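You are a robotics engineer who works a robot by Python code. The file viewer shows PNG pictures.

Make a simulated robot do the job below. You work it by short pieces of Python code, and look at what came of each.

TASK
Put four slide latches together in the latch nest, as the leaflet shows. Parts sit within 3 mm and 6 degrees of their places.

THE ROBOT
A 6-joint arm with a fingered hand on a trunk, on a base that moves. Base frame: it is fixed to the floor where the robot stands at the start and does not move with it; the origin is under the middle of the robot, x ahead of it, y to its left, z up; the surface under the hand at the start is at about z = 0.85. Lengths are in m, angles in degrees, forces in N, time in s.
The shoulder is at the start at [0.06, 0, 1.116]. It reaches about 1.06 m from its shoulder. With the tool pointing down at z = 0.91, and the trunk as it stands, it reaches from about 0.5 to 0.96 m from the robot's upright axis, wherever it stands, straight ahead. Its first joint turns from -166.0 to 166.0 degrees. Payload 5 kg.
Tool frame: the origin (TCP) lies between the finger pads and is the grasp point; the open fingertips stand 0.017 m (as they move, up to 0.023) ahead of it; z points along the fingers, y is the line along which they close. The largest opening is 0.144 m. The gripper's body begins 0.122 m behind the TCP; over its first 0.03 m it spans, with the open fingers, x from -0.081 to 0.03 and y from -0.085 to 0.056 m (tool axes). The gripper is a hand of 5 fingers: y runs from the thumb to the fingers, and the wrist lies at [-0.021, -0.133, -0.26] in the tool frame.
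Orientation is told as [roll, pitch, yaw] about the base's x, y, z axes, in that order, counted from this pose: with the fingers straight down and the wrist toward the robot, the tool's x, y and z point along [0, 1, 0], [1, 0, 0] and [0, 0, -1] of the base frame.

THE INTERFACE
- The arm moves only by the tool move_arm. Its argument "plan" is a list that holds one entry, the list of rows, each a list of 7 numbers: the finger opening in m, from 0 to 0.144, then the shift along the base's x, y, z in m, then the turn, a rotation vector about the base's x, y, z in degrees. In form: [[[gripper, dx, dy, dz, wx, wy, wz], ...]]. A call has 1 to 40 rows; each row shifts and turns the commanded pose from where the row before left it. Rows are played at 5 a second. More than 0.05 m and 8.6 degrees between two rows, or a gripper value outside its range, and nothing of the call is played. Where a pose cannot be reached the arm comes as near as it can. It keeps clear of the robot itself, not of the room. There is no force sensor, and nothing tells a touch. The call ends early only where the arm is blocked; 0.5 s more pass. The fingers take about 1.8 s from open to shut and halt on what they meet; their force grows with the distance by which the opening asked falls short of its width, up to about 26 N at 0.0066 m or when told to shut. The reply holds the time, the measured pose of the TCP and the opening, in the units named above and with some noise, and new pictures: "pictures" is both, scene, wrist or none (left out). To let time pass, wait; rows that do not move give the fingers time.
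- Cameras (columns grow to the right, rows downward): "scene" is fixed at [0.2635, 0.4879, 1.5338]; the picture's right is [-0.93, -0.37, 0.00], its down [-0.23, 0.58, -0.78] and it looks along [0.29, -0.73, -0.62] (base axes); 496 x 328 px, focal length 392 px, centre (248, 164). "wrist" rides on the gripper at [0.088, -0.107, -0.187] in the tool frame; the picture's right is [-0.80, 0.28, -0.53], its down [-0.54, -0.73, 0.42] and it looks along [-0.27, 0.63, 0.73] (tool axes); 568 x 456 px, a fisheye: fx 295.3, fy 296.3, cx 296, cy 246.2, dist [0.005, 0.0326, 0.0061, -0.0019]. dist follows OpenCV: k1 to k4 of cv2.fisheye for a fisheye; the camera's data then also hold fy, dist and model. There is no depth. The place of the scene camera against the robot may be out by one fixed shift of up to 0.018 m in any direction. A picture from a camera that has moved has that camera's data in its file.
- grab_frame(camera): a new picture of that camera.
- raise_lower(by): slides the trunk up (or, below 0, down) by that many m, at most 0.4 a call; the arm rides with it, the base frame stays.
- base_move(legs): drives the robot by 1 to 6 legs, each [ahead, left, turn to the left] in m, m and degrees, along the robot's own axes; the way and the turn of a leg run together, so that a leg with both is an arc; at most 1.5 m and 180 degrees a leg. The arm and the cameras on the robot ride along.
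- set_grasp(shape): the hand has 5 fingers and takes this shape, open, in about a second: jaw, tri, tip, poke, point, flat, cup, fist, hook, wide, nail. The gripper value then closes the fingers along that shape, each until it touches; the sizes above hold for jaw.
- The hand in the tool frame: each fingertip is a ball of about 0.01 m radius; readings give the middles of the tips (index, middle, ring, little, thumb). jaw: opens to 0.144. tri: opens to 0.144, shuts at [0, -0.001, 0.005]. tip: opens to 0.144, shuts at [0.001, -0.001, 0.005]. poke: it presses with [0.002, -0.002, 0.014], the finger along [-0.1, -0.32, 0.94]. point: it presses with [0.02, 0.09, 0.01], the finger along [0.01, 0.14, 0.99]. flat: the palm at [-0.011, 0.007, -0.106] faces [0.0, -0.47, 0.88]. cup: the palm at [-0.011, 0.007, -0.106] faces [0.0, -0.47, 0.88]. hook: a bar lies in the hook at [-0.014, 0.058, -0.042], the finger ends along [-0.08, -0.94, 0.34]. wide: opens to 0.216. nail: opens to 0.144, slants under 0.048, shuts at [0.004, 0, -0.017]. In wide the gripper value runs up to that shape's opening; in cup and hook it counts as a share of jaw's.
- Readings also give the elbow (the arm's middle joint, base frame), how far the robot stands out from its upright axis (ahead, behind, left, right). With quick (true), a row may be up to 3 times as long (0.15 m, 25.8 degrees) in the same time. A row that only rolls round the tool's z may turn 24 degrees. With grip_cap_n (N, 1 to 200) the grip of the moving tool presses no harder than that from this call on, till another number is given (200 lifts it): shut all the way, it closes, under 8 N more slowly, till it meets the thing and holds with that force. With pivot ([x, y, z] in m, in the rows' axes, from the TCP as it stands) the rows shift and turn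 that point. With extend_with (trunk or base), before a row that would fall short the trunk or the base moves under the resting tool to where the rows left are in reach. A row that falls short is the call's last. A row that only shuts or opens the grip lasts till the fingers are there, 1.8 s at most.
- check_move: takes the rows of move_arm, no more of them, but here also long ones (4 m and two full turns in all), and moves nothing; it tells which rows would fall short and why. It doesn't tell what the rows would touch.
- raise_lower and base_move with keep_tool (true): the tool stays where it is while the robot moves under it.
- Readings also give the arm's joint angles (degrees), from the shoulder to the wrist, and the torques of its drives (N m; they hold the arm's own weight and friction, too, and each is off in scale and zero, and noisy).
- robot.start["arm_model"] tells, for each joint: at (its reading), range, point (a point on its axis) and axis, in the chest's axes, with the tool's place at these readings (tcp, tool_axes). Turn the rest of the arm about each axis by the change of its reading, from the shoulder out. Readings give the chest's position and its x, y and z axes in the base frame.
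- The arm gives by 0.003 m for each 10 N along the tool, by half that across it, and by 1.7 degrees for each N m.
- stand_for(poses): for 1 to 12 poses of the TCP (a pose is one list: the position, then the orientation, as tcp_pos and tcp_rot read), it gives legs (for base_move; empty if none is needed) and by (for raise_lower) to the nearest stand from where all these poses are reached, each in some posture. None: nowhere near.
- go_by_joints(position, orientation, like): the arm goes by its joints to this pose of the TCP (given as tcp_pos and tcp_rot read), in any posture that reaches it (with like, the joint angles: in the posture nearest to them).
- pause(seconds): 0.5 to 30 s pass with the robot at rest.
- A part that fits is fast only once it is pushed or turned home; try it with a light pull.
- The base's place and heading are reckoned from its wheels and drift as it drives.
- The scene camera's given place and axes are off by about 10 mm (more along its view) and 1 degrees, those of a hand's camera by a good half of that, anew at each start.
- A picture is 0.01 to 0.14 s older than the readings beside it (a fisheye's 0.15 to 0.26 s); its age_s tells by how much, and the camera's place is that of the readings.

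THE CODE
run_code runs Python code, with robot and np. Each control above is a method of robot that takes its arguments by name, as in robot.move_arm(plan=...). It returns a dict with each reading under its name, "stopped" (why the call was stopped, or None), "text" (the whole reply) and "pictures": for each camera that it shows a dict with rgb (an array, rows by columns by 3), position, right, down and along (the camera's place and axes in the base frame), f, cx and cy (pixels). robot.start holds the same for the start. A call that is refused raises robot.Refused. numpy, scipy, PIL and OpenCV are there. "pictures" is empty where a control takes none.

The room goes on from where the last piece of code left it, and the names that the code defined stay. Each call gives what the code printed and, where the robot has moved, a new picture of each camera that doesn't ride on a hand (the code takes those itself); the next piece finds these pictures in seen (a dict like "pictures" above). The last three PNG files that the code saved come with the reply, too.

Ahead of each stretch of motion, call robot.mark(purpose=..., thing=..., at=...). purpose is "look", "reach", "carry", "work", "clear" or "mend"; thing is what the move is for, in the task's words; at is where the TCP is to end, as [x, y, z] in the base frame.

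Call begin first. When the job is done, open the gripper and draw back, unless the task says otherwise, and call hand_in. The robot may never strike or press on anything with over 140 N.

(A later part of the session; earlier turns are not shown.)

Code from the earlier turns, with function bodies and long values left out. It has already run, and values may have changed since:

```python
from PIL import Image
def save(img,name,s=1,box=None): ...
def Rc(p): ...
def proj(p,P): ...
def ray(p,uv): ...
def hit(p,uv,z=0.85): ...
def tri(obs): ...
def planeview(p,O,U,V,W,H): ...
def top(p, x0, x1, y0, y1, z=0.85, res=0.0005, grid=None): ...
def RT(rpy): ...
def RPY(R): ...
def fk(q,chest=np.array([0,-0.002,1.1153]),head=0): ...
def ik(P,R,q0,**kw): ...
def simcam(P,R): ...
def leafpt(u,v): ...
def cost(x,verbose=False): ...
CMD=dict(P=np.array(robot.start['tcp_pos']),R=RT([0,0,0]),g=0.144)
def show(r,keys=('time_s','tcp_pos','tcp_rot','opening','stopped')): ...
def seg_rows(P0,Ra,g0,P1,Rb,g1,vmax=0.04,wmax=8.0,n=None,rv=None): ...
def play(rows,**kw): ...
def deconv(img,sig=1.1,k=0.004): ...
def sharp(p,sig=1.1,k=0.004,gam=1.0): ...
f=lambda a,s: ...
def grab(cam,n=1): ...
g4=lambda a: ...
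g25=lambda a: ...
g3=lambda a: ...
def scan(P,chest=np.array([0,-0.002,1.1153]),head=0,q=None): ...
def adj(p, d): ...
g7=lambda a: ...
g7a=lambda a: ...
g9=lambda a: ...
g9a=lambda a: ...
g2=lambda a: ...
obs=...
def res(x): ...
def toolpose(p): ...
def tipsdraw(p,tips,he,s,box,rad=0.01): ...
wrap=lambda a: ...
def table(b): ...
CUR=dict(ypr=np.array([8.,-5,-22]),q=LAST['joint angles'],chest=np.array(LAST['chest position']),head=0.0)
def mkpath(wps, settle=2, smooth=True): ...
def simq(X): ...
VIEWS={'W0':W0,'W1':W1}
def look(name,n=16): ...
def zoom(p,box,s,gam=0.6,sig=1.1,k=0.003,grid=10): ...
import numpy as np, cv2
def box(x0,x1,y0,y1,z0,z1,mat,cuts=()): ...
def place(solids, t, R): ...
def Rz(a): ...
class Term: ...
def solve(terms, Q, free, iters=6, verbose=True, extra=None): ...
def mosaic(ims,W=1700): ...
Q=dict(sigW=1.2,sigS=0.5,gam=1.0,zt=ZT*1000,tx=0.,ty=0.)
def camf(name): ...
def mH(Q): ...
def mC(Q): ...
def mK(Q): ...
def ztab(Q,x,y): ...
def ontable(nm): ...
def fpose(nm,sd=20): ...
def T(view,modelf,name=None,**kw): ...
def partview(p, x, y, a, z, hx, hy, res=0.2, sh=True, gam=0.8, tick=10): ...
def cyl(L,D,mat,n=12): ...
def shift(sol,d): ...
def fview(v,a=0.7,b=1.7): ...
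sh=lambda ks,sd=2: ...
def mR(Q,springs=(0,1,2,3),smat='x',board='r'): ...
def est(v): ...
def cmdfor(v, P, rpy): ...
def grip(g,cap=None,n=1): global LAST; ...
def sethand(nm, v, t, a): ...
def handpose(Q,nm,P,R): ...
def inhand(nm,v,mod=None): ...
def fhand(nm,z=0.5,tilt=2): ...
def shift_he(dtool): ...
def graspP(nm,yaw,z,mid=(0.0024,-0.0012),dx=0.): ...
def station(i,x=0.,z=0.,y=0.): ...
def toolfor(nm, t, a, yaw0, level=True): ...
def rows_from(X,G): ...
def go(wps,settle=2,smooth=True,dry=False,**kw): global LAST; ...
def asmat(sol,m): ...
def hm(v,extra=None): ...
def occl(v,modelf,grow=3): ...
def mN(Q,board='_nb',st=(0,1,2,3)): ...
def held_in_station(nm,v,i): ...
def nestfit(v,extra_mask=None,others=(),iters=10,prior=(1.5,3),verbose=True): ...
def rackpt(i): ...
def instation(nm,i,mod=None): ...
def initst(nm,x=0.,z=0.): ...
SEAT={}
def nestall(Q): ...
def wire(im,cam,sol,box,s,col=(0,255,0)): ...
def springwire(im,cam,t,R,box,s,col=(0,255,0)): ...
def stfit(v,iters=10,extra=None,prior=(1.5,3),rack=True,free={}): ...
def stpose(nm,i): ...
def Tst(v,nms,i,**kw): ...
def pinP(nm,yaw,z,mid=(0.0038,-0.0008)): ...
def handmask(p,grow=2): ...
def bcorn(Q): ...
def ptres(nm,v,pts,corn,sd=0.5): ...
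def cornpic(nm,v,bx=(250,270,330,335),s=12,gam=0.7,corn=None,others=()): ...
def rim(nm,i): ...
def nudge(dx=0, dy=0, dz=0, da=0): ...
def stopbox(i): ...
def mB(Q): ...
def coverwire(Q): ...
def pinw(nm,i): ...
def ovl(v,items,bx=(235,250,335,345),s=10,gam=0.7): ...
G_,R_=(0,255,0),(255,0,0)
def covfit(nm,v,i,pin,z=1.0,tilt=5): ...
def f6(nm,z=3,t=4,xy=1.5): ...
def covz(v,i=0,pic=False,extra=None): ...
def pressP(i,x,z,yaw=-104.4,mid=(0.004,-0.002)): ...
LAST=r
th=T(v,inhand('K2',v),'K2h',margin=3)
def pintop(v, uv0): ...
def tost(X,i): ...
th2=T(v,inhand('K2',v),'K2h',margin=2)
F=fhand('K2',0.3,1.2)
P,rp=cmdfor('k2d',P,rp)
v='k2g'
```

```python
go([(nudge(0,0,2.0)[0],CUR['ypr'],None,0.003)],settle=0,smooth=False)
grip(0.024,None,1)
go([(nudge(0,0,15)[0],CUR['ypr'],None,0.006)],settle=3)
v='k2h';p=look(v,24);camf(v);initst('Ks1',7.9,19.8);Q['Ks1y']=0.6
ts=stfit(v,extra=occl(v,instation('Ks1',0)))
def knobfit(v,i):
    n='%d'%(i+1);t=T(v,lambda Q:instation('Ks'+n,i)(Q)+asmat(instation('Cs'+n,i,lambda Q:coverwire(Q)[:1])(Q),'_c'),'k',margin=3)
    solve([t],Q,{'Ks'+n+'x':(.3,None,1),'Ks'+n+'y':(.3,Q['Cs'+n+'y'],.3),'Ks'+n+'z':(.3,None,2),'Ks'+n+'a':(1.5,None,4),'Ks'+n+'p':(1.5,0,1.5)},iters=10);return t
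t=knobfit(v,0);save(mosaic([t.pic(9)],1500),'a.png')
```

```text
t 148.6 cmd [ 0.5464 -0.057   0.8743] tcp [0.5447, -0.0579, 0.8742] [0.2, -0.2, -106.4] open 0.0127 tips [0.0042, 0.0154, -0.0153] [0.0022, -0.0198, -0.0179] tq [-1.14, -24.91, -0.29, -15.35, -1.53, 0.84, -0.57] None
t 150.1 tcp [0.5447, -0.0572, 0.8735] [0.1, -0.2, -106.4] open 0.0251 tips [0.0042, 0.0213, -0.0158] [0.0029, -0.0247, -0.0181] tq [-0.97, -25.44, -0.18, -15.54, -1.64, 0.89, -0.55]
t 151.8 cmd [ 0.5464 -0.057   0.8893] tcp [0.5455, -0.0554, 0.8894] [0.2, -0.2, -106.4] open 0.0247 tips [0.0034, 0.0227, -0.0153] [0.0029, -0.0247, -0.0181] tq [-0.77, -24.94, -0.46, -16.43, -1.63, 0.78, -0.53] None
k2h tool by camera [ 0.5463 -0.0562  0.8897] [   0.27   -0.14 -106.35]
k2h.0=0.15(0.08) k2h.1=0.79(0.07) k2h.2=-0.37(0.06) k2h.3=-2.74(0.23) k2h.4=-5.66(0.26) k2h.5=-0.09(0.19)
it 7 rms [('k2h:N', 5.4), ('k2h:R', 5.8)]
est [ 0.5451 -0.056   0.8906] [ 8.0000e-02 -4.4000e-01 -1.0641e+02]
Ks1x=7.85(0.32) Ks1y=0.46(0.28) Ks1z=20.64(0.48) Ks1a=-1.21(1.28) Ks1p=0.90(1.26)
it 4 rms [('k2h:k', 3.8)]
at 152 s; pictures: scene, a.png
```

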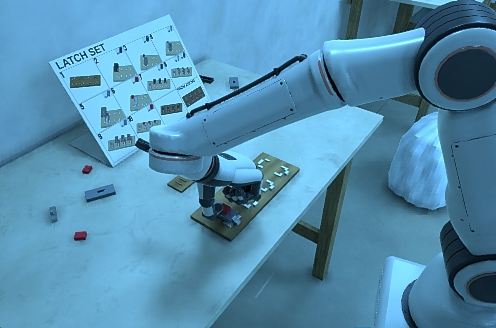

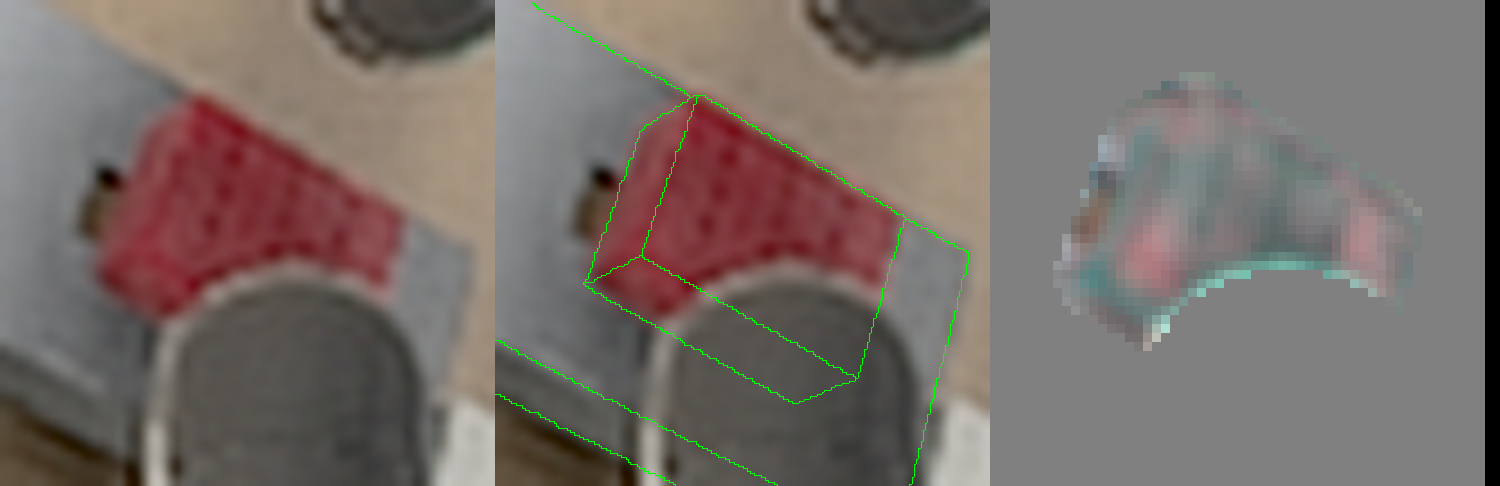

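```python
robot.mark(purpose='work',thing='knob',at=[0.545,-0.056,0.885])
grip(0.0,26,1)
P,rp=cmdfor('k2h',pressP(0,7.9,30.6-14.5,yaw=-106.4)+Rz(Q['Na'])@[0,0.0004,0],RPY(est('k2h')[1]));print(P-CMD['P'])
go([(P+[0,0,0.0145],CUR['ypr'],None,0.004),(P,CUR['ypr'],None,0.003)],settle=1,smooth=False)
robot.mark(purpose='clear',thing='knob',at=[float(x) for x in nudge(0,0,20)[0]])
go([(nudge(0,0,20)[0],CUR['ypr'],None,0.007)],settle=0,smooth=False)
grip(0.026,None,2)
v='k2i';p=look(v,24);camf(v)
ts=stfit(v,extra=occl(v,instation('Ks1',0)));t=knobfit(v,0);save(mosaic([t.pic(9)],1500),'a.png')
```

```text
t 153.3 tcp [0.5454, -0.0554, 0.8893] [0.1, -0.2, -106.4] open 0.0001 tips [0.0049, 0.0079, -0.0152] [0.0036, -0.011, -0.0169] tq [-1.43, -25.01, -0.77, -16.68, -1.8, 0.84, -0.5]
[-1.32462960e-03 -1.33071018e-05 -1.78918134e-02]
t 155.0 cmd [ 0.5451 -0.057   0.8714] tcp [0.545, -0.0573, 0.8828] [1.1, -0.3, -106.5] open 0.0002 tips [0.0061, 0.0052, -0.0177] [0.0039, -0.0098, -0.0203] tq [-1.84, -13.3, -0.58, -8.56, 0.82, -0.4, -0.83] None
t 156.0 cmd [ 0.5451 -0.057   0.8914] tcp [0.545, -0.0566, 0.8917] [0.1, -0.3, -106.4] open 0.0001 tips [0.0059, 0.0046, -0.0177] [0.0037, -0.0102, -0.0193] tq [-0.69, -24.61, -0.58, -16.69, -1.69, 0.83, -0.53] None
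t 157.3 tcp [0.545, -0.0566, 0.8914] [0.1, -0.3, -106.4] open 0.0256 tips [0.0035, 0.0227, -0.0164] [0.0029, -0.0238, -0.0186] tq [-0.97, -25.49, -0.46, -15.87, -1.79, 0.86, -0.5]
k2i tool by camera [ 0.545  -0.0561  0.8929] [   0.36   -0.24 -106.44]
k2i.0=-0.39(0.08) k2i.1=0.24(0.07) k2i.2=0.70(0.06) k2i.3=-1.30(0.24) k2i.4=-4.97(0.27) k2i.5=2.64(0.19)
it 6 rms [('k2i:N', 5.4), ('k2i:R', 5.7)]
est [ 0.544  -0.0566  0.8928] [ 8.0000e-02 -4.1000e-01 -1.0641e+02]
Ks1x=7.16(0.34) Ks1y=0.43(0.27) Ks1z=20.16(0.54) Ks1a=-1.30(1.37) Ks1p=-1.12(1.29)
it 10 rms [('k2i:k', 4.5)]
at 157 s; pictures: scene, a.png
```

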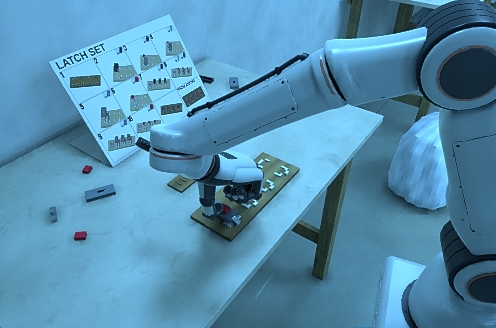

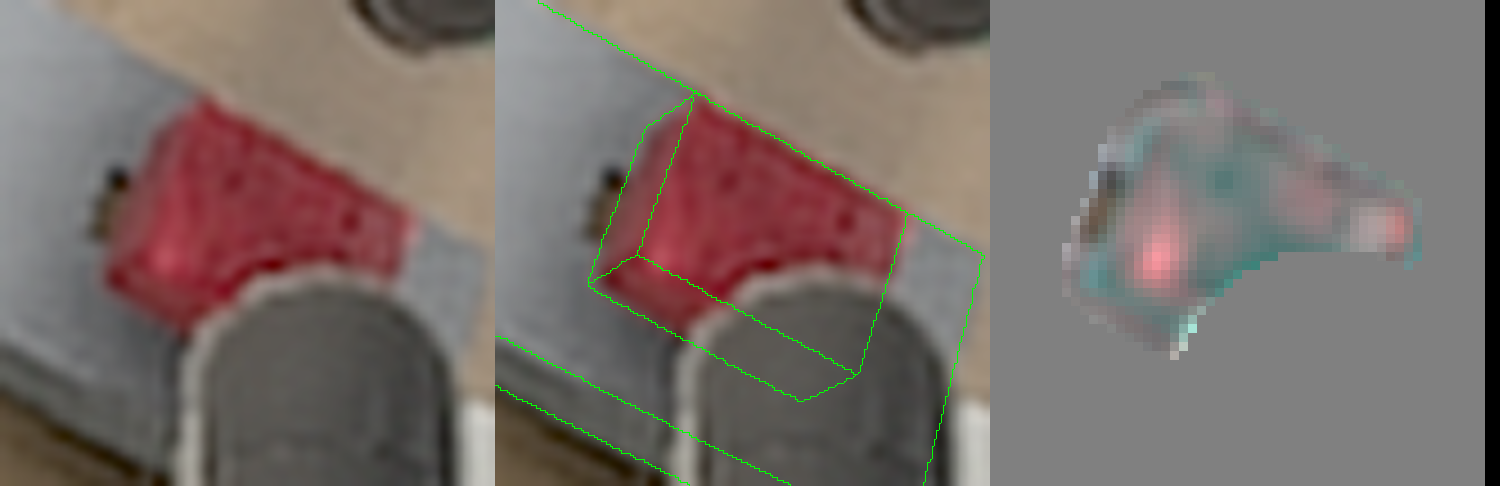

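```python
P,rp=cmdfor('k2i',pressP(0,7.3,21.0,yaw=-106.4,mid=(0.0035,-0.0015))+Rz(Q['Na'])@[0,0.0004,0],RPY(est('k2i')[1]))
robot.mark(purpose='work',thing='knob',at=[float(x) for x in P])
go([(P,CUR['ypr'],None,0.005)],settle=1,smooth=False)
grip(0.0,10,1)
go([(nudge(0,0,4)[0],CUR['ypr'],None,0.002)],settle=3,smooth=False)
v='k2j';p=look(v,24);camf(v)
ts=stfit(v,extra=occl(v,instation('Cs1',0),5))
mk=np.zeros((456,568),bool);mk[275:325,272:322]=True
q0=dict(Q);t=covz(v,extra=mk)
save(mosaic([t.pic(5)],1500),'a.png');save(zoom(p,(240,255,335,340),9,0.7,1.0,0.001),'b.png')
```

```text
t 158.4 cmd [ 0.5461 -0.0562  0.8762] tcp [0.5454, -0.0556, 0.8768] [0.0, -0.4, -106.4] open 0.0256 tips [0.0035, 0.0227, -0.0164] [0.0029, -0.0238, -0.0186] tq [-1.51, -25.78, -0.28, -16.43, -1.6, 0.88, -0.43] None
t 159.5 tcp [0.5453, -0.0556, 0.8768] [0.0, -0.3, -106.4] open 0.0136 tips [0.0045, 0.015, -0.0159] [0.0026, -0.0188, -0.0182] tq [-1.49, -25.94, 0.03, -16.12, -1.8, 0.85, -0.43]
t 160.7 cmd [ 0.5461 -0.0562  0.8802] tcp [0.5441, -0.0552, 0.8807] [0.0, -0.3, -106.4] open 0.0125 tips [0.0045, 0.015, -0.0159] [0.0026, -0.0188, -0.0182] tq [-0.75, -25.52, -0.86, -16.74, -1.82, 0.95, -0.51] None
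k2j tool by camera [ 0.5444 -0.0548  0.8803] [   0.23   -0.23 -106.46]
k2j.0=-0.13(0.08) k2j.1=-0.85(0.07) k2j.2=-0.14(0.06) k2j.3=-2.29(0.24) k2j.4=-3.88(0.26) k2j.5=1.01(0.20)
it 9 rms [('k2j:N', 5.3), ('k2j:R', 6.0)]
est [ 0.5442 -0.056   0.8813] [ 7.0000e-02 -4.4000e-01 -1.0644e+02]
Cs1x=-0.57(0.10) Cs1y=0.36(0.09) Cs1z=9.72(0.28) Cs1a=-0.28(0.18) Cs1r=-0.07(0.25) Cs1p=1.23(0.41)
it 12 rms [('k2j:st', 4.1)]
at 161 s; pictures: scene, a.png, b.png
```

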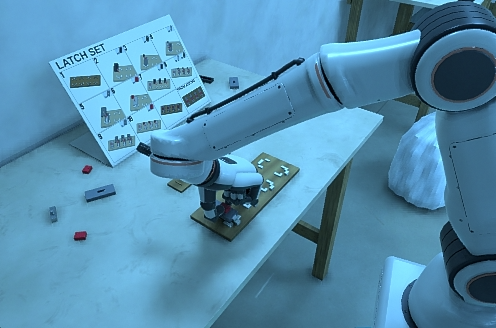

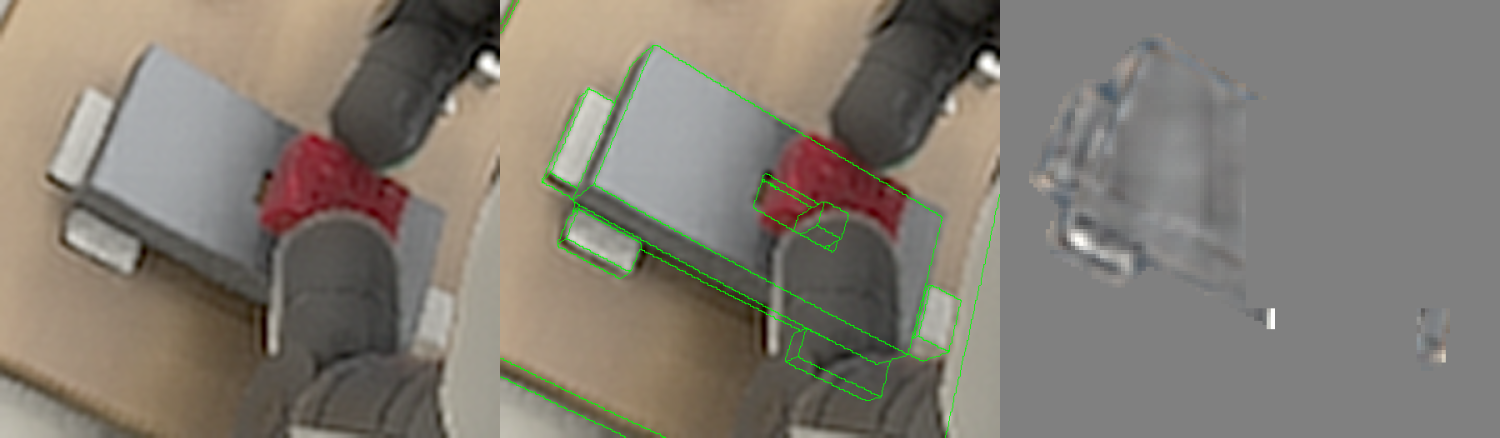

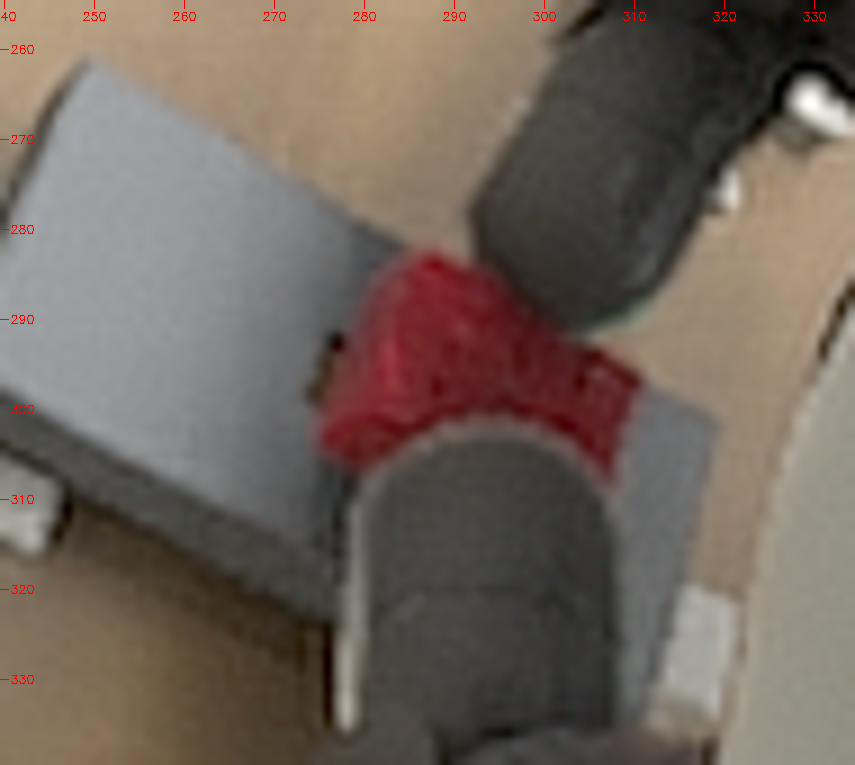

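```python
kz0={k:Q[k] for k in Q if k.startswith('Ks1')};Q['Ks1z']=23.
t=knobfit('k2j',0);save(mosaic([t.pic(9)],1500),'a.png')
for v in('k2h','k2i'):
    Q['Cs1z']=8.2;covz(v,extra=mk)
VIEWS['Sk']=grab('scene',40)
save(np.hstack([zoom(dict(avg=k),(215,200,250,235),18,0.7,sig=0) for k in(VIEWS['Sc2']['raw'],VIEWS['Sk']['avg'])]),'c.png')
```

```text
Ks1x=6.61(0.33) Ks1y=0.47(0.28) Ks1z=23.23(0.52) Ks1a=-0.32(1.15) Ks1p=1.06(1.27)
it 10 rms [('k2j:k', 4.5)]
Cs1x=-0.79(0.12) Cs1y=0.34(0.09) Cs1z=8.43(0.30) Cs1a=0.21(0.20) Cs1r=-0.17(0.25) Cs1p=1.49(0.46)
it 5 rms [('k2h:st', 4.5)]
Cs1x=-0.70(0.11) Cs1y=0.28(0.09) Cs1z=8.24(0.30) Cs1a=0.07(0.20) Cs1r=-0.10(0.25) Cs1p=1.30(0.43)
it 6 rms [('k2i:st', 4.6)]
at 161 s; pictures: a.png, c.png
```

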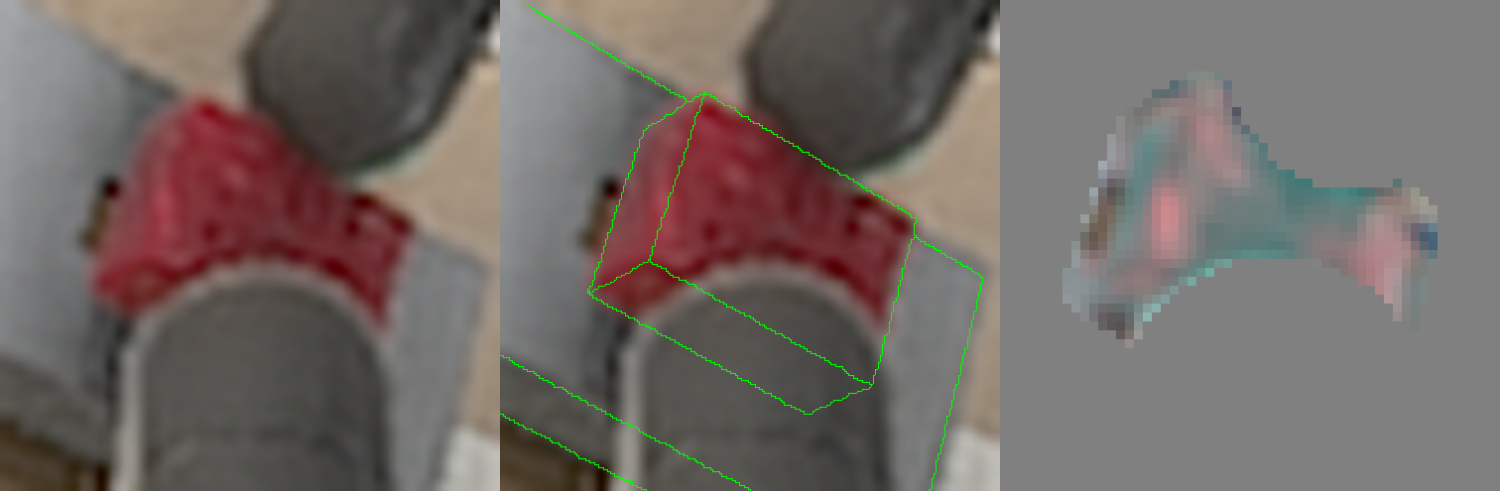

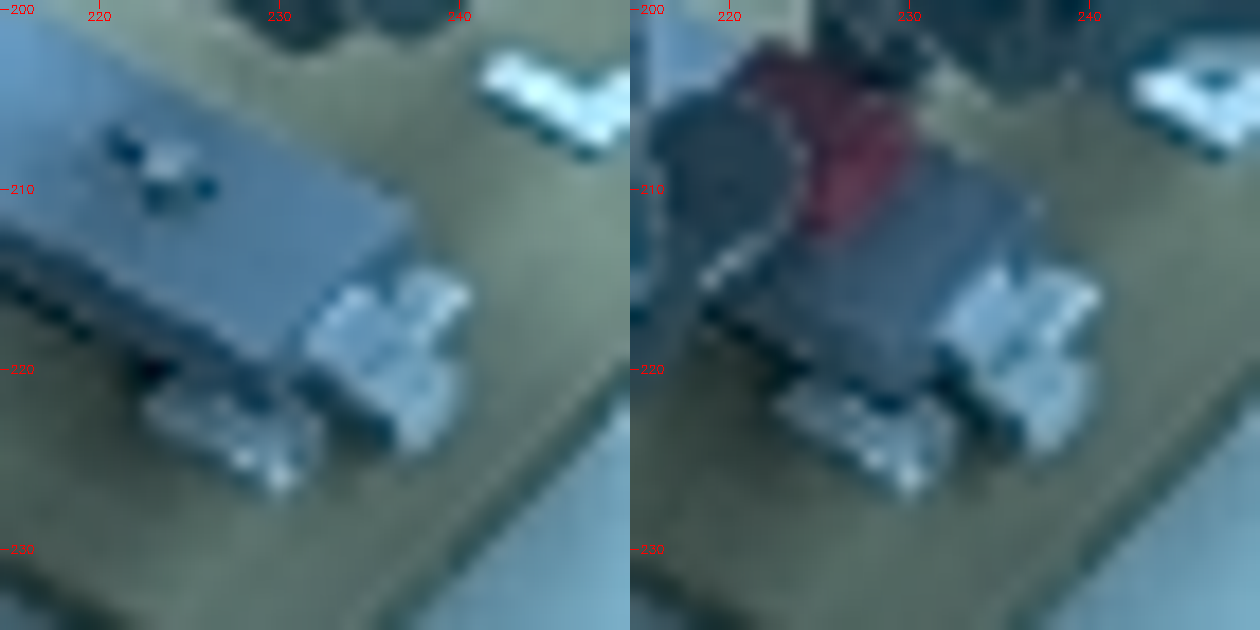

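```python
Q.update(kz0);Q['Cs1z']=8.2;Q['Cs1p']=0.;SEAT['Ks1']=0
go([(nudge(0.4,0,-4.3)[0],CUR['ypr'],None,0.0025)],settle=0,smooth=False)
robot.mark(purpose='clear',thing='knob',at=[float(x) for x in nudge(0,0,40)[0]])
grip(0.026,None,1)
go([(nudge(0,0,14)[0],CUR['ypr'],None,0.007),(nudge(0,0,45)[0],CUR['ypr'],0.038,0.016)],settle=3)
v='k2k';p=look(v,24);camf(v);ts=stfit(v);covz(v,extra=occl(v,instation('Ks1',0)));t=knobfit(v,0)
save(zoom(p,(210,270,320,365),8,0.7,1.0,0.001),'b.png')
cs=camf('S0')(Q);c2=dict(cs);c2['position']=cs['position']+[0,0,0.1]
print('trunk corner',tri([(cs,np.array([400.,227.])),(c2,np.array([387.,258.]))]))
def wristd(x,y,z,yaw,b,tz):
    sh=np.array([b[0]+0.06*np.cos(np.radians(b[2])),b[1]+0.06*np.sin(np.radians(b[2])),tz]);w=np.array([x,y,z])+RT([0,0,yaw])@np.array([-0.021,-0.133,-0.26])-sh
    return np.linalg.norm(w),wrap(yaw-np.degrees(np.arctan2(w[1],w[0])))
JOBS={'H1':-90,'H3':90,'H4':-90,'B1':90,'B2':90,'B4':90,'C2':90,'C3':90,'C4':-90,'K1':-90,'K3':-90,'K4':90,'S2':90,'S4':90}
def report(b,tz,pr=False):
    o=[]
    for k,d in JOBS.items():
        zs=(0.845,0.89);ds=[wristd(Q[k+'x']*1e-3,Q[k+'y']*1e-3,z,Q[k+'a']+d,b,tz) for z in zs];o.append((k,ds[0][0],ds[1][0],ds[0][1]))
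    for i in(1,2,3):
        for yw in(-104.4,75.6):
            t=station(i);ds=[wristd(t[0],t[1],z,yw,b,tz) for z in(0.855,0.89)];o.append(('N%d %d'%(i+1,yw),ds[0][0],ds[1][0],ds[0][1]))
    if pr:
        for x in o:print(x[0],np.round(x[1:3],3),round(x[3]),end=' | ')
        print()
    return max(max(x[1:3]) for x in o),min(min(x[1:3]) for x in o),max(x[3] for x in o)
e1=np.array([np.cos(np.radians(-14.4)),np.sin(np.radians(-14.4))]);e2=np.array([-e1[1],e1[0]])
for u in(0.14,0.16,0.18):
    for w in(-0.14,-0.17,-0.2,-0.23):
        b=(*(u*e1+w*e2),-14.4);print(u,w,np.round(b,3),[np.round(report(b,tz),3).tolist() for tz in(1.016,1.07)])
report((*(0.17*e1-0.2*e2),-14.4),1.016,True)
```

```text
t 161.4 cmd [ 0.5457 -0.0561  0.8759] tcp [0.5443, -0.0564, 0.8775] [0.0, -0.3, -106.4] open 0.0125 tips [0.0045, 0.015, -0.0159] [0.0026, -0.0188, -0.0182] tq [-0.86, -25.6, 0.08, -16.17, -1.54, 0.77, -0.49] None
t 162.9 tcp [0.5451, -0.0556, 0.8759] [0.0, -0.3, -106.4] open 0.0265 tips [0.0027, 0.0238, -0.016] [0.0028, -0.0248, -0.0172] tq [-1.87, -25.41, -0.16, -16.66, -1.72, 0.89, -0.51]
t 164.8 cmd [ 0.5457 -0.0561  0.9209] tcp [0.5454, -0.0563, 0.9214] [0.1, -0.3, -106.4] open 0.0341 tips [0.0019, 0.0294, -0.0158] [0.0026, -0.03, -0.0176] tq [-1.1, -25.04, -0.76, -16.33, -1.9, 0.64, -0.5] None
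k2k tool by camera [ 0.5451 -0.0558  0.9221] [   0.16   -0.24 -106.47]
k2k.0=-0.43(0.09) k2k.1=0.56(0.07) k2k.2=-0.55(0.06) k2k.3=-3.26(0.23) k2k.4=-4.02(0.26) k2k.5=0.68(0.19)
it 10 rms [('k2k:N', 6.1), ('k2k:R', 5.5)]
est [ 0.5449 -0.0557  0.9227] [ 2.0000e-02 -5.0000e-01 -1.0644e+02]
Cs1x=-0.64(0.14) Cs1y=0.32(0.09) Cs1z=8.68(0.35) Cs1a=0.27(0.24) Cs1r=-0.09(0.27) Cs1p=0.92(0.55)
it 4 rms [('k2k:st', 7.4)]
Ks1x=6.51(0.28) Ks1y=0.40(0.25) Ks1z=21.43(0.54) Ks1a=-0.89(0.88) Ks1p=-0.91(1.01)
it 10 rms [('k2k:k', 4.1)]
trunk corner (array([ 0.18634249, -0.06230463,  0.97007928]), [array([-0.4, -0.9]), array([0.4, 0.9])])
0.14 -0.14 [  0.101  -0.17  -14.4  ] [[0.806, 0.376, 107.769], [0.799, 0.365, 107.769]]
0.14 -0.17 [  0.093  -0.199 -14.4  ] [[0.802, 0.387, 103.505], [0.794, 0.377, 103.505]]
0.14 -0.2 [  0.086  -0.229 -14.4  ] [[0.798, 0.387, 99.084], [0.791, 0.376, 99.084]]
0.14 -0.23 [  0.078  -0.258 -14.4  ] [[0.795, 0.388, 94.551], [0.788, 0.378, 94.551]]
0.16 -0.14 [  0.12   -0.175 -14.4  ] [[0.787, 0.358, 108.706], [0.78, 0.347, 108.706]]
0.16 -0.17 [  0.113  -0.204 -14.4  ] [[0.782, 0.368, 104.239], [0.775, 0.357, 104.239]]
0.16 -0.2 [  0.105  -0.234 -14.4  ] [[0.778, 0.367, 99.588], [0.771, 0.357, 99.588]]
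0.16 -0.23 [  0.098  -0.263 -14.4  ] [[0.782, 0.368, 94.807], [0.774, 0.358, 94.807]]
0.18 -0.14 [  0.14  -0.18 -14.4 ] [[0.768, 0.341, 109.742], [0.76, 0.329, 109.742]]
0.18 -0.17 [  0.132  -0.209 -14.4  ] [[0.763, 0.349, 105.055], [0.755, 0.337, 105.055]]
0.18 -0.2 [  0.125  -0.238 -14.4  ] [[0.759, 0.348, 100.151], [0.751, 0.337, 100.151]]
0.18 -0.23 [  0.117  -0.268 -14.4  ] [[0.771, 0.349, 95.094], [0.763, 0.338, 95.094]]
H1 [0.574 0.582] -115 | H3 [0.555 0.564] 26 | H4 [0.762 0.768] -71 | B1 [0.509 0.518] -86 | B2 [0.489 0.499] -100 | B4 [0.717 0.724] 29 | C2 [0.667 0.674] -71 | C3 [0.567 0.575] -102 | C4 [0.712 0.719] 71 | K1 [0.516 0.525] -64 | K3 [0.745 0.752] -103 | K4 [0.678 0.686] 3 | S2 [0.578 0.587] -126 | S4 [0.526 0.535] -117 | N2 -104 [0.47  0.478] -139 | N2 75 [0.366 0.377] 77 | N3 -104 [0.421 0.43 ] -132 | N3 75 [0.358 0.369] 88 | N4 -104 [0.379 0.389] -124 | N4 75 [0.363 0.374] 100 |
at 165 s; pictures: scene, b.png
```

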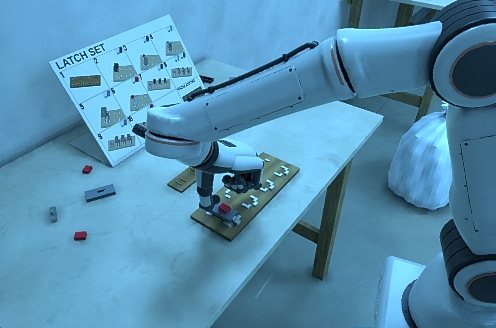

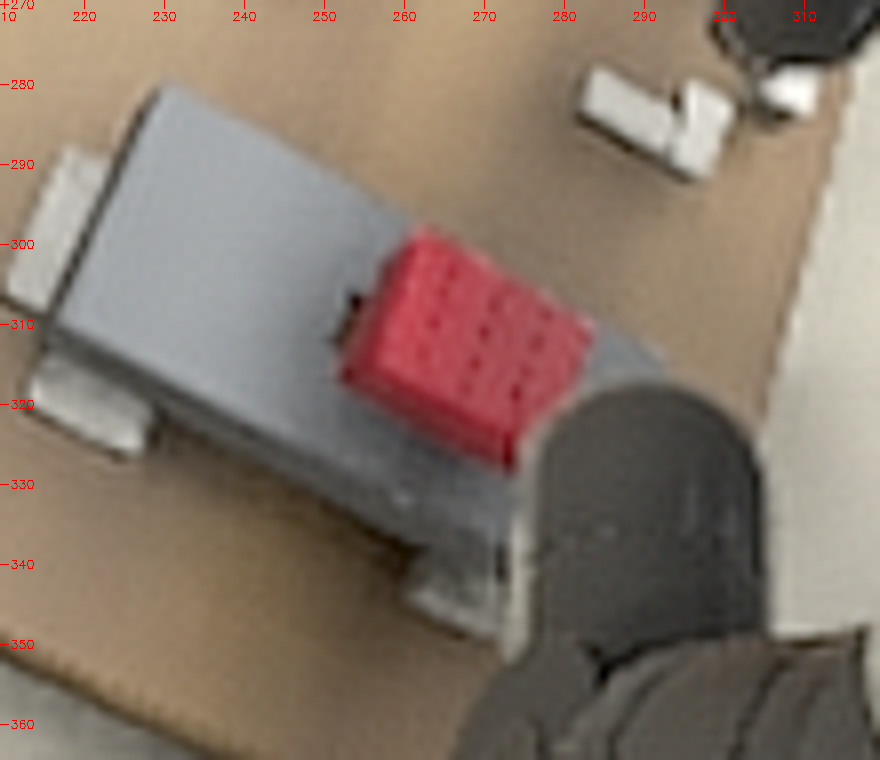

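```python
def Rtilt(yaw,tilt): return RT([tilt,0,yaw])   # roll about the pinch axis; tilt<0 puts the wrist toward tool +x
print(RT([-45,0,0])@np.array([0,0,-1.]))
def stand(u,w,head=-14.4,tz=1.018): xy=u*e1+w*e2;return dict(chest=np.array([xy[0],xy[1],tz]),head=head)
def trypose(P,rpy,st,seeds=([30,40,0,60,30,70,-100],[20,40,0,60,-60,70,100],[0,30,0,90,0,40,0])):
    o=[]
    for s_ in seeds:
        q,e=ik(np.array(P),RT(rpy),s_,**st)
        if q[5]>0:o.append((round(e,4),np.round(q[[0,1,3,4,5,6]]).astype(int).tolist()))
    return sorted(o)[:1]
for w in(-0.2,-0.23,-0.26):
    st=stand(0.18,w)
    for tl in(-35,-42,-50):
        print(w,tl,'H4',trypose([0.905,-0.652,0.852],[tl,0,88],st),trypose([0.895,-0.655,0.885],[tl,0,88],st),'N4',trypose(station(3)+[-.01,0,0],[tl,0,-104.4],st))
    print('K3',trypose([0.823,0.11,0.87],[0,0,-63],st),'B4',trypose([0.92,0.085,0.88],[0,0,46.6],st),'C4',trypose([0.786,-0.669,0.87],[0,0,26],st),'N2B',trypose(station(1),[0,0,75.6],st),'N4B',trypose(station(3),[0,0,75.6],st),'N4A',trypose(station(3),[0,0,-104.4],st))
# leaflet corners with the present calibration
for n_ in('lBL','lBR','lTR','lTL'):
    print(n_,np.round(tri([(camf({'S':'S0'}.get(k,k))(Q),uv) for k,uv in obs[n_][1].items()])[0],3))
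print('stand foot',hit(camf('S0')(Q),g3((206,432)),0.85).round(3),'table far right corner',hit(camf('S0')(Q),g3((625,177)),0.85).round(3))
print('leg',[hit(camf('S0')(Q),g3(a),0).round(3) for a in((965,840),(938,828),(980,822))],'edge u',[round(hit(camf('S0')(Q),g3(a),0.85)[:2]@e1,3) for a in((612,982),(1149,351))])
```

```text
[0.         0.70710678 0.70710678]
-0.2 -35 H4 [(np.float64(0.0169), [27, 84, 3, 13, 109, -172])] [(np.float64(0.0163), [28, 82, 2, 12, 113, -172])] N4 [(np.float64(0.0), [-25, 19, 114, -57, 113, 74])]
-0.2 -42 H4 [(np.float64(0.0099), [29, 72, 29, 25, 100, 172])] [(np.float64(0.0096), [30, 69, 30, 23, 102, 172])] N4 [(np.float64(0.0), [-24, 24, 110, -60, 119, 66])]
-0.2 -50 H4 [(np.float64(0.0), [30, 69, 37, 32, 95, 166])] [(np.float64(0.0), [31, 65, 40, 31, 97, 166])] N4 [(np.float64(0.0), [-23, 30, 105, -64, 127, 56])]
K3 [(np.float64(0.0), [-54, 59, 42, -70, 108, 72])] B4 [(np.float64(0.0), [-33, 49, 57, 12, 50, -54])] C4 [(np.float64(0.0), [31, 50, 58, 18, 76, -107])] N2B [(np.float64(0.0), [-13, -3, 137, 35, 58, -127])] N4B [(np.float64(0.0), [10, -4, 137, 22, 73, -146])] N4A [(np.float64(0.0), [-35, -1, 135, -56, 87, 116])]
-0.23 -35 H4 [(np.float64(0.0084), [25, 84, 2, 13, 110, -172])] [(np.float64(0.0079), [26, 82, 2, 11, 114, -172])] N4 [(np.float64(0.0), [-28, 21, 111, -56, 115, 75])]
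-0.23 -42 H4 [(np.float64(0.0085), [27, 67, 38, 27, 95, 172])] [(np.float64(0.0089), [28, 64, 39, 26, 98, 172])] N4 [(np.float64(0.0), [-27, 26, 107, -59, 122, 66])]
-0.23 -50 H4 [(np.float64(0.0), [28, 64, 46, 35, 91, 165])] [(np.float64(0.0), [29, 60, 48, 34, 92, 165])] N4 [(np.float64(0.0), [-26, 31, 102, -64, 130, 56])]
K3 [(np.float64(0.0), [-56, 70, 21, -77, 120, 61])] B4 [(np.float64(0.0), [-35, 53, 50, 8, 52, -51])] C4 [(np.float64(0.0), [29, 47, 63, 20, 73, -106])] N2B [(np.float64(0.0), [-18, -2, 135, 37, 55, -123])] N4B [(np.float64(0.0), [5, -5, 138, 25, 70, -142])] N4A [(np.float64(0.0), [-39, 1, 131, -55, 89, 118])]
-0.26 -35 H4 [(np.float64(0.0004), [24, 85, 2, 13, 111, -172])] [(np.float64(0.0019), [24, 82, 2, 11, 115, -172])] N4 [(np.float64(0.0), [-31, 23, 108, -56, 117, 75])]
-0.26 -42 H4 [(np.float64(0.0086), [25, 63, 45, 30, 91, 172])] [(np.float64(0.0094), [26, 60, 46, 29, 93, 172])] N4 [(np.float64(0.0), [-30, 28, 104, -59, 124, 66])]
-0.26 -50 H4 [(np.float64(0.0), [26, 60, 52, 38, 87, 165])] [(np.float64(0.0), [27, 57, 54, 36, 89, 165])] N4 [(np.float64(0.0), [-28, 33, 99, -63, 133, 55])]
K3 [(np.float64(0.0125), [-57, 75, 12, -79, 122, 59])] B4 [(np.float64(0.0), [-37, 58, 41, 5, 55, -47])] C4 [(np.float64(0.0), [26, 44, 68, 21, 69, -104])] N2B [(np.float64(0.0), [-23, -1, 134, 39, 52, -119])] N4B [(np.float64(0.0), [0, -5, 138, 28, 67, -138])] N4A [(np.float64(0.0), [-42, 4, 128, -54, 91, 119])]
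lBL [ 0.904 -0.115  0.854]
lBR [ 0.806 -0.52   0.858]
lTR [ 0.951 -0.555  1.114]
lTL [ 1.05  -0.152  1.112]
stand foot [ 1.09  -0.158  0.85 ] table far right corner [ 0.967 -0.828  0.85 ]
leg [array([ 0.338, -0.584,  0.   ]), array([ 0.381, -0.59 ,  0.   ]), array([ 0.324, -0.624,  0.   ])] edge u [np.float64(0.413), np.float64(0.411)]
at 165 s; pictures: none, as the robot has not moved
```

```python
import inspect
names=[k for k,v in globals().items() if callable(v) and getattr(v,'__module__',None) in ('__main__',None,__name__) and hasattr(v,'__code__')]
VIEWS['Sa']=grab('scene',12)
p=VIEWS['Sa']
im=cv2.resize(sharp(p,0.7,0.01,0.8)['rgb'],None,fx=3,fy=3,interpolation=cv2.INTER_CUBIC)
Image.fromarray(im).save('a.png')
w=look('w0',8)
Image.fromarray(cv2.resize(sharp(w,1.0,0.004,0.7)['rgb'],None,fx=2,fy=2,interpolation=cv2.INTER_CUBIC)).save('b.png')
print(LAST['text'])
print(robot.start['arm_model'])
```

```text
w0 tool by camera [ 0.5451 -0.0558  0.9221] [   0.16   -0.24 -106.47]
time_s: 164.8
tcp_pos: [0.5454, -0.0563, 0.9214]
tcp_rot: [0.1, -0.3, -106.4]
opening: 0.0341
shape: nail
fingertips: [[0.0019, 0.0294, -0.0158], [-0.011, -0.0061, -0.067], [-0.0347, -0.0103, -0.0776], [-0.0507, -0.0116, -0.0879], [0.0026, -0.03, -0.0176]]
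joint angles: [-8.9, 15.1, 0.0, 104.3, -62.9, 96.2, 98.0]
joint torques: [-1.1, -25.04, -0.76, -16.33, -1.9, 0.64, -0.5]
elbow: [0.1879, 0.0173, 1.3537]
joints allow a turn about the tool's z of: [120.0, -80.0]
trunk travel left (down, up): [-0.425, 0.165]
robot x, y, heading: [-0.0004, -0.0004, 0.0]
stands out: [0.683, 0.319, 0.319, 0.319]
chest position: [0.001, 0.001, 1.0194]
chest axes: [[1.0, 0.0, -0.0009], [0.0, 1.0, -0.0005], [0.0009, 0.0005, 1.0]]
{'at': [70.93, 18.76, 0.0, 80.74, 12.66, 84.21, -104.71], 'range': [[-164.0, 164.0], [-84.0, 118.0], [0.0, 0.0], [2.0, 147.0], [-164.0, 164.0], [-164.0, 164.0], [-172.0, 172.0]], 'point': [[0.0598, 0.001, -0.1714], [0.0597, 0.0012, 0.0003], [0.0708, -0.031, 0.1008], [0.1089, -0.141, 0.3228], [0.1533, -0.2695, 0.3399], [0.2432, -0.5296, 0.2941], [0.2853, -0.5297, 0.2382]], 'axis': [[0.0003, -0.0011, -1.0], [0.9451, 0.3267, -0.0001], [0.0, 0.0, 0.0], [0.9451, 0.3267, -0.0001], [0.3222, -0.9324, -0.1639], [0.9699, -0.2197, 0.1051], [0.602, -0.001, -0.7985]], 'slides': [False, False, False, False, False, False, False], 'tcp': [0.3766, -0.5086, 0.0339], 'tool_axes': [[0.0, 1.0, -0.0012], [1.0, 0.0, 0.0002], [0.0002, -0.0012, -1.0]]}
at 165 s; pictures: a.png, b.png
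```

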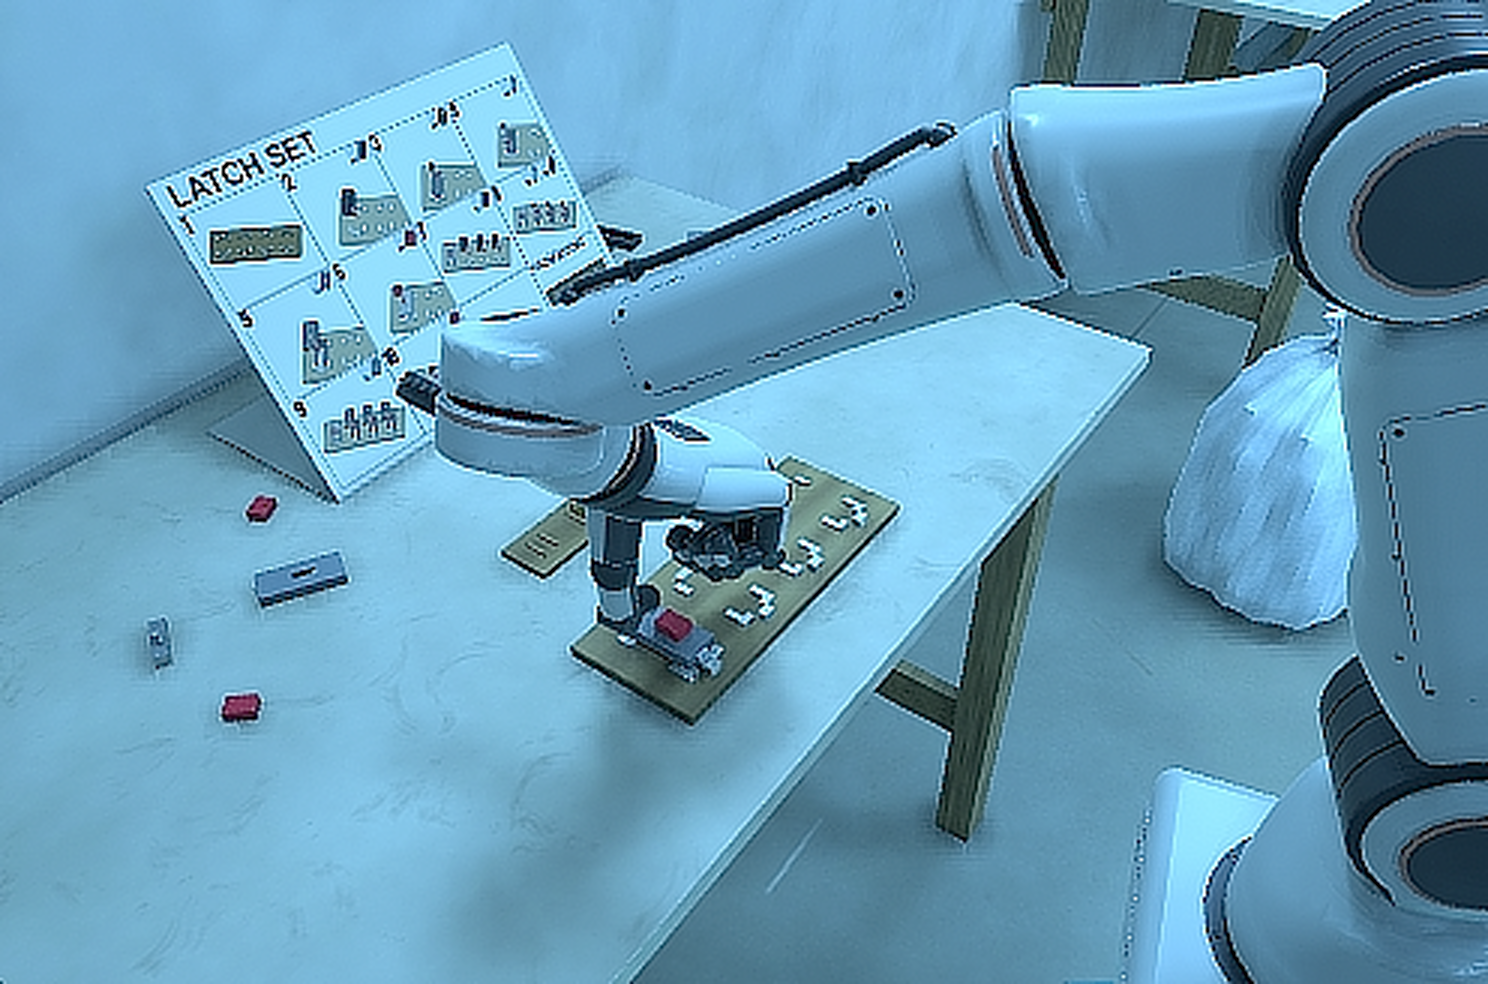

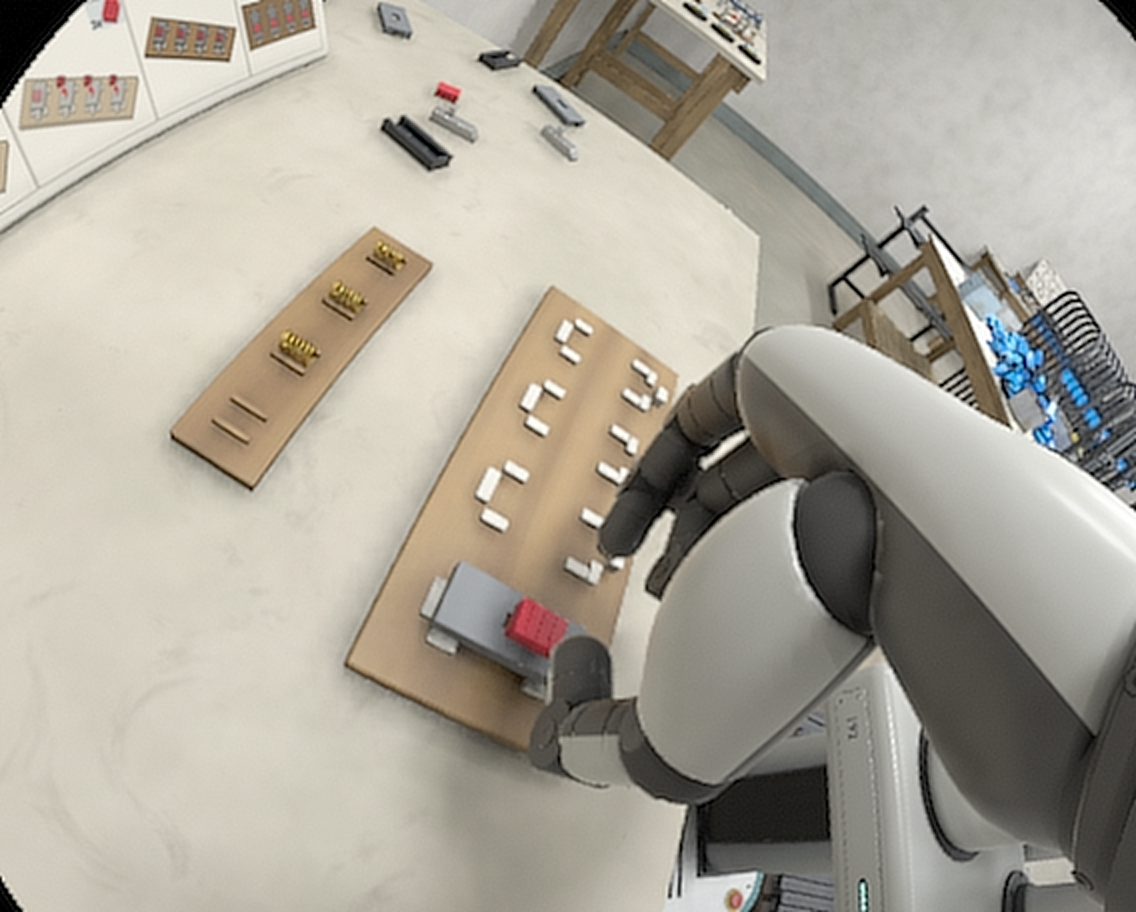

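```python
LF=np.array([(0.904,-0.115,0.854),(0.806,-0.52,0.858),(0.951,-0.555,1.114),(1.05,-0.152,1.112)])
def leafpts(LF):
    a,b=np.meshgrid(np.linspace(0,1,60),np.linspace(0,1,40));a=a.ravel()[:,None];b=b.ravel()[:,None]
    return (LF[0]*(1-a)+LF[1]*a)*(1-b)+(LF[3]*(1-a)+LF[2]*a)*b
LP=leafpts(LF)
HS=[((0.088,-0.107,-0.187),0.03,'cam'),((-0.021,-0.133,-0.26),0.06,'wrist'),((0.003,-0.06,-0.02),0.013,'thumbk'),((0,-0.07,-0.08),0.025,'thenar'),((-0.0507,-0.0116,-0.0879),0.011,'little'),((-0.0347,-0.0103,-0.0776),0.011,'ring'),((-0.011,-0.006,-0.067),0.011,'middle'),((-0.062,0.03,-0.09),0.012,'littlek'),((-0.04,0.04,-0.07),0.012,'ringk')]
for x in(-0.082,0.034):
    for y in(-0.085,0.056):
        for z in(-0.122,-0.184):HS.append(((x,y,z),0.0,'body'))
def clear(P,rpy):
    R=RT(rpy);o=[];zz=[]
    for c,r,n in HS:
        X=P+R@np.array(c);o.append((round(1e3*(np.linalg.norm(LP-X,axis=1).min()-r)),n));zz.append((round(1e3*(X[2]-r-0.85)),n))
    return sorted(o)[:2],sorted(zz)[:3]
def tipP(X,rpy,mid=(0.003,-0.0012,-0.017)): return np.array(X)-RT(rpy)@np.array(mid)
st=stand(0.175,-0.20)
for th in(0,20,25,30,35,40,45):
    rpy=[th,0,-91.9];P=tipP([0.897,-0.653,0.862],rpy)
    print(th,np.round(P,3),clear(P,rpy),trypose(P,rpy,st))
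    for i in(2,3):
        rp=[th,0,75.6];Pn=tipP(station(i,0,12),rp);print('    st',i+1,trypose(Pn,rp,st))
```

```text
0 [ 0.894 -0.654  0.845] ([(4, 'wrist'), (35, 'body')], [(2, 'thumbk'), (50, 'thenar'), (51, 'middle')]) [(np.float64(0.0), [7, 65, 34, -61, 85, 55])]
    st 3 [(np.float64(0.0), [-2, -3, 137, 29, 65, -137])]
    st 4 [(np.float64(0.0), [10, -2, 136, 23, 72, -146])]
20 [ 0.9   -0.654  0.845] ([(-24, 'cam'), (35, 'thenar')], [(2, 'thumbk'), (35, 'ringk'), (43, 'middle')]) [(np.float64(0.0), [9, 48, 69, -57, 47, 92])]
    st 3 [(np.float64(0.0), [-1, 11, 124, 17, 82, -129])]
    st 4 [(np.float64(0.0), [8, 12, 123, 10, 88, -136])]
25 [ 0.901 -0.654  0.845] ([(-21, 'cam'), (34, 'thenar')], [(2, 'thumbk'), (30, 'ringk'), (39, 'littlek')]) [(np.float64(0.0), [10, 45, 74, -60, 40, 102])]
    st 3 [(np.float64(0.0), [-1, 15, 121, 14, 87, -127])]
    st 4 [(np.float64(0.0), [8, 15, 120, 7, 92, -135])]
30 [ 0.903 -0.654  0.846] ([(-7, 'cam'), (33, 'body')], [(2, 'thumbk'), (24, 'ringk'), (31, 'littlek')]) [(np.float64(0.0), [10, 43, 79, -65, 33, 114])]
    st 3 [(np.float64(0.0), [-1, 18, 118, 12, 91, -126])]
    st 4 [(np.float64(0.0), [7, 19, 117, 5, 96, -133])]
35 [ 0.904 -0.654  0.846] ([(7, 'cam'), (33, 'body')], [(1, 'thumbk'), (19, 'ringk'), (23, 'littlek')]) [(np.float64(0.0), [11, 42, 83, -75, 27, 129])]
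    st 3 [(np.float64(0.0), [-1, 22, 115, 9, 96, -126])]
    st 4 [(np.float64(0.0), [7, 22, 114, 2, 101, -132])]
40 [ 0.906 -0.654  0.847] ([(19, 'cam'), (33, 'thenar')], [(1, 'thumbk'), (13, 'ringk'), (14, 'littlek')]) [(np.float64(0.0), [11, 41, 87, -90, 23, 149])]
    st 3 [(np.float64(0.0), [-1, 26, 112, 7, 100, -125])]
    st 4 [(np.float64(0.0), [7, 26, 111, -1, 105, -131])]
45 [ 0.907 -0.655  0.848] ([(31, 'cam'), (33, 'thenar')], [(1, 'thumbk'), (6, 'littlek'), (7, 'ringk')]) [(np.float64(0.0), [12, 41, 90, -110, 22, 172])]
    st 3 [(np.float64(0.0), [-1, 29, 109, 5, 105, -125])]
    st 4 [(np.float64(0.0), [7, 29, 109, -3, 110, -131])]
at 165 s; pictures: none, as the robot has not moved
```

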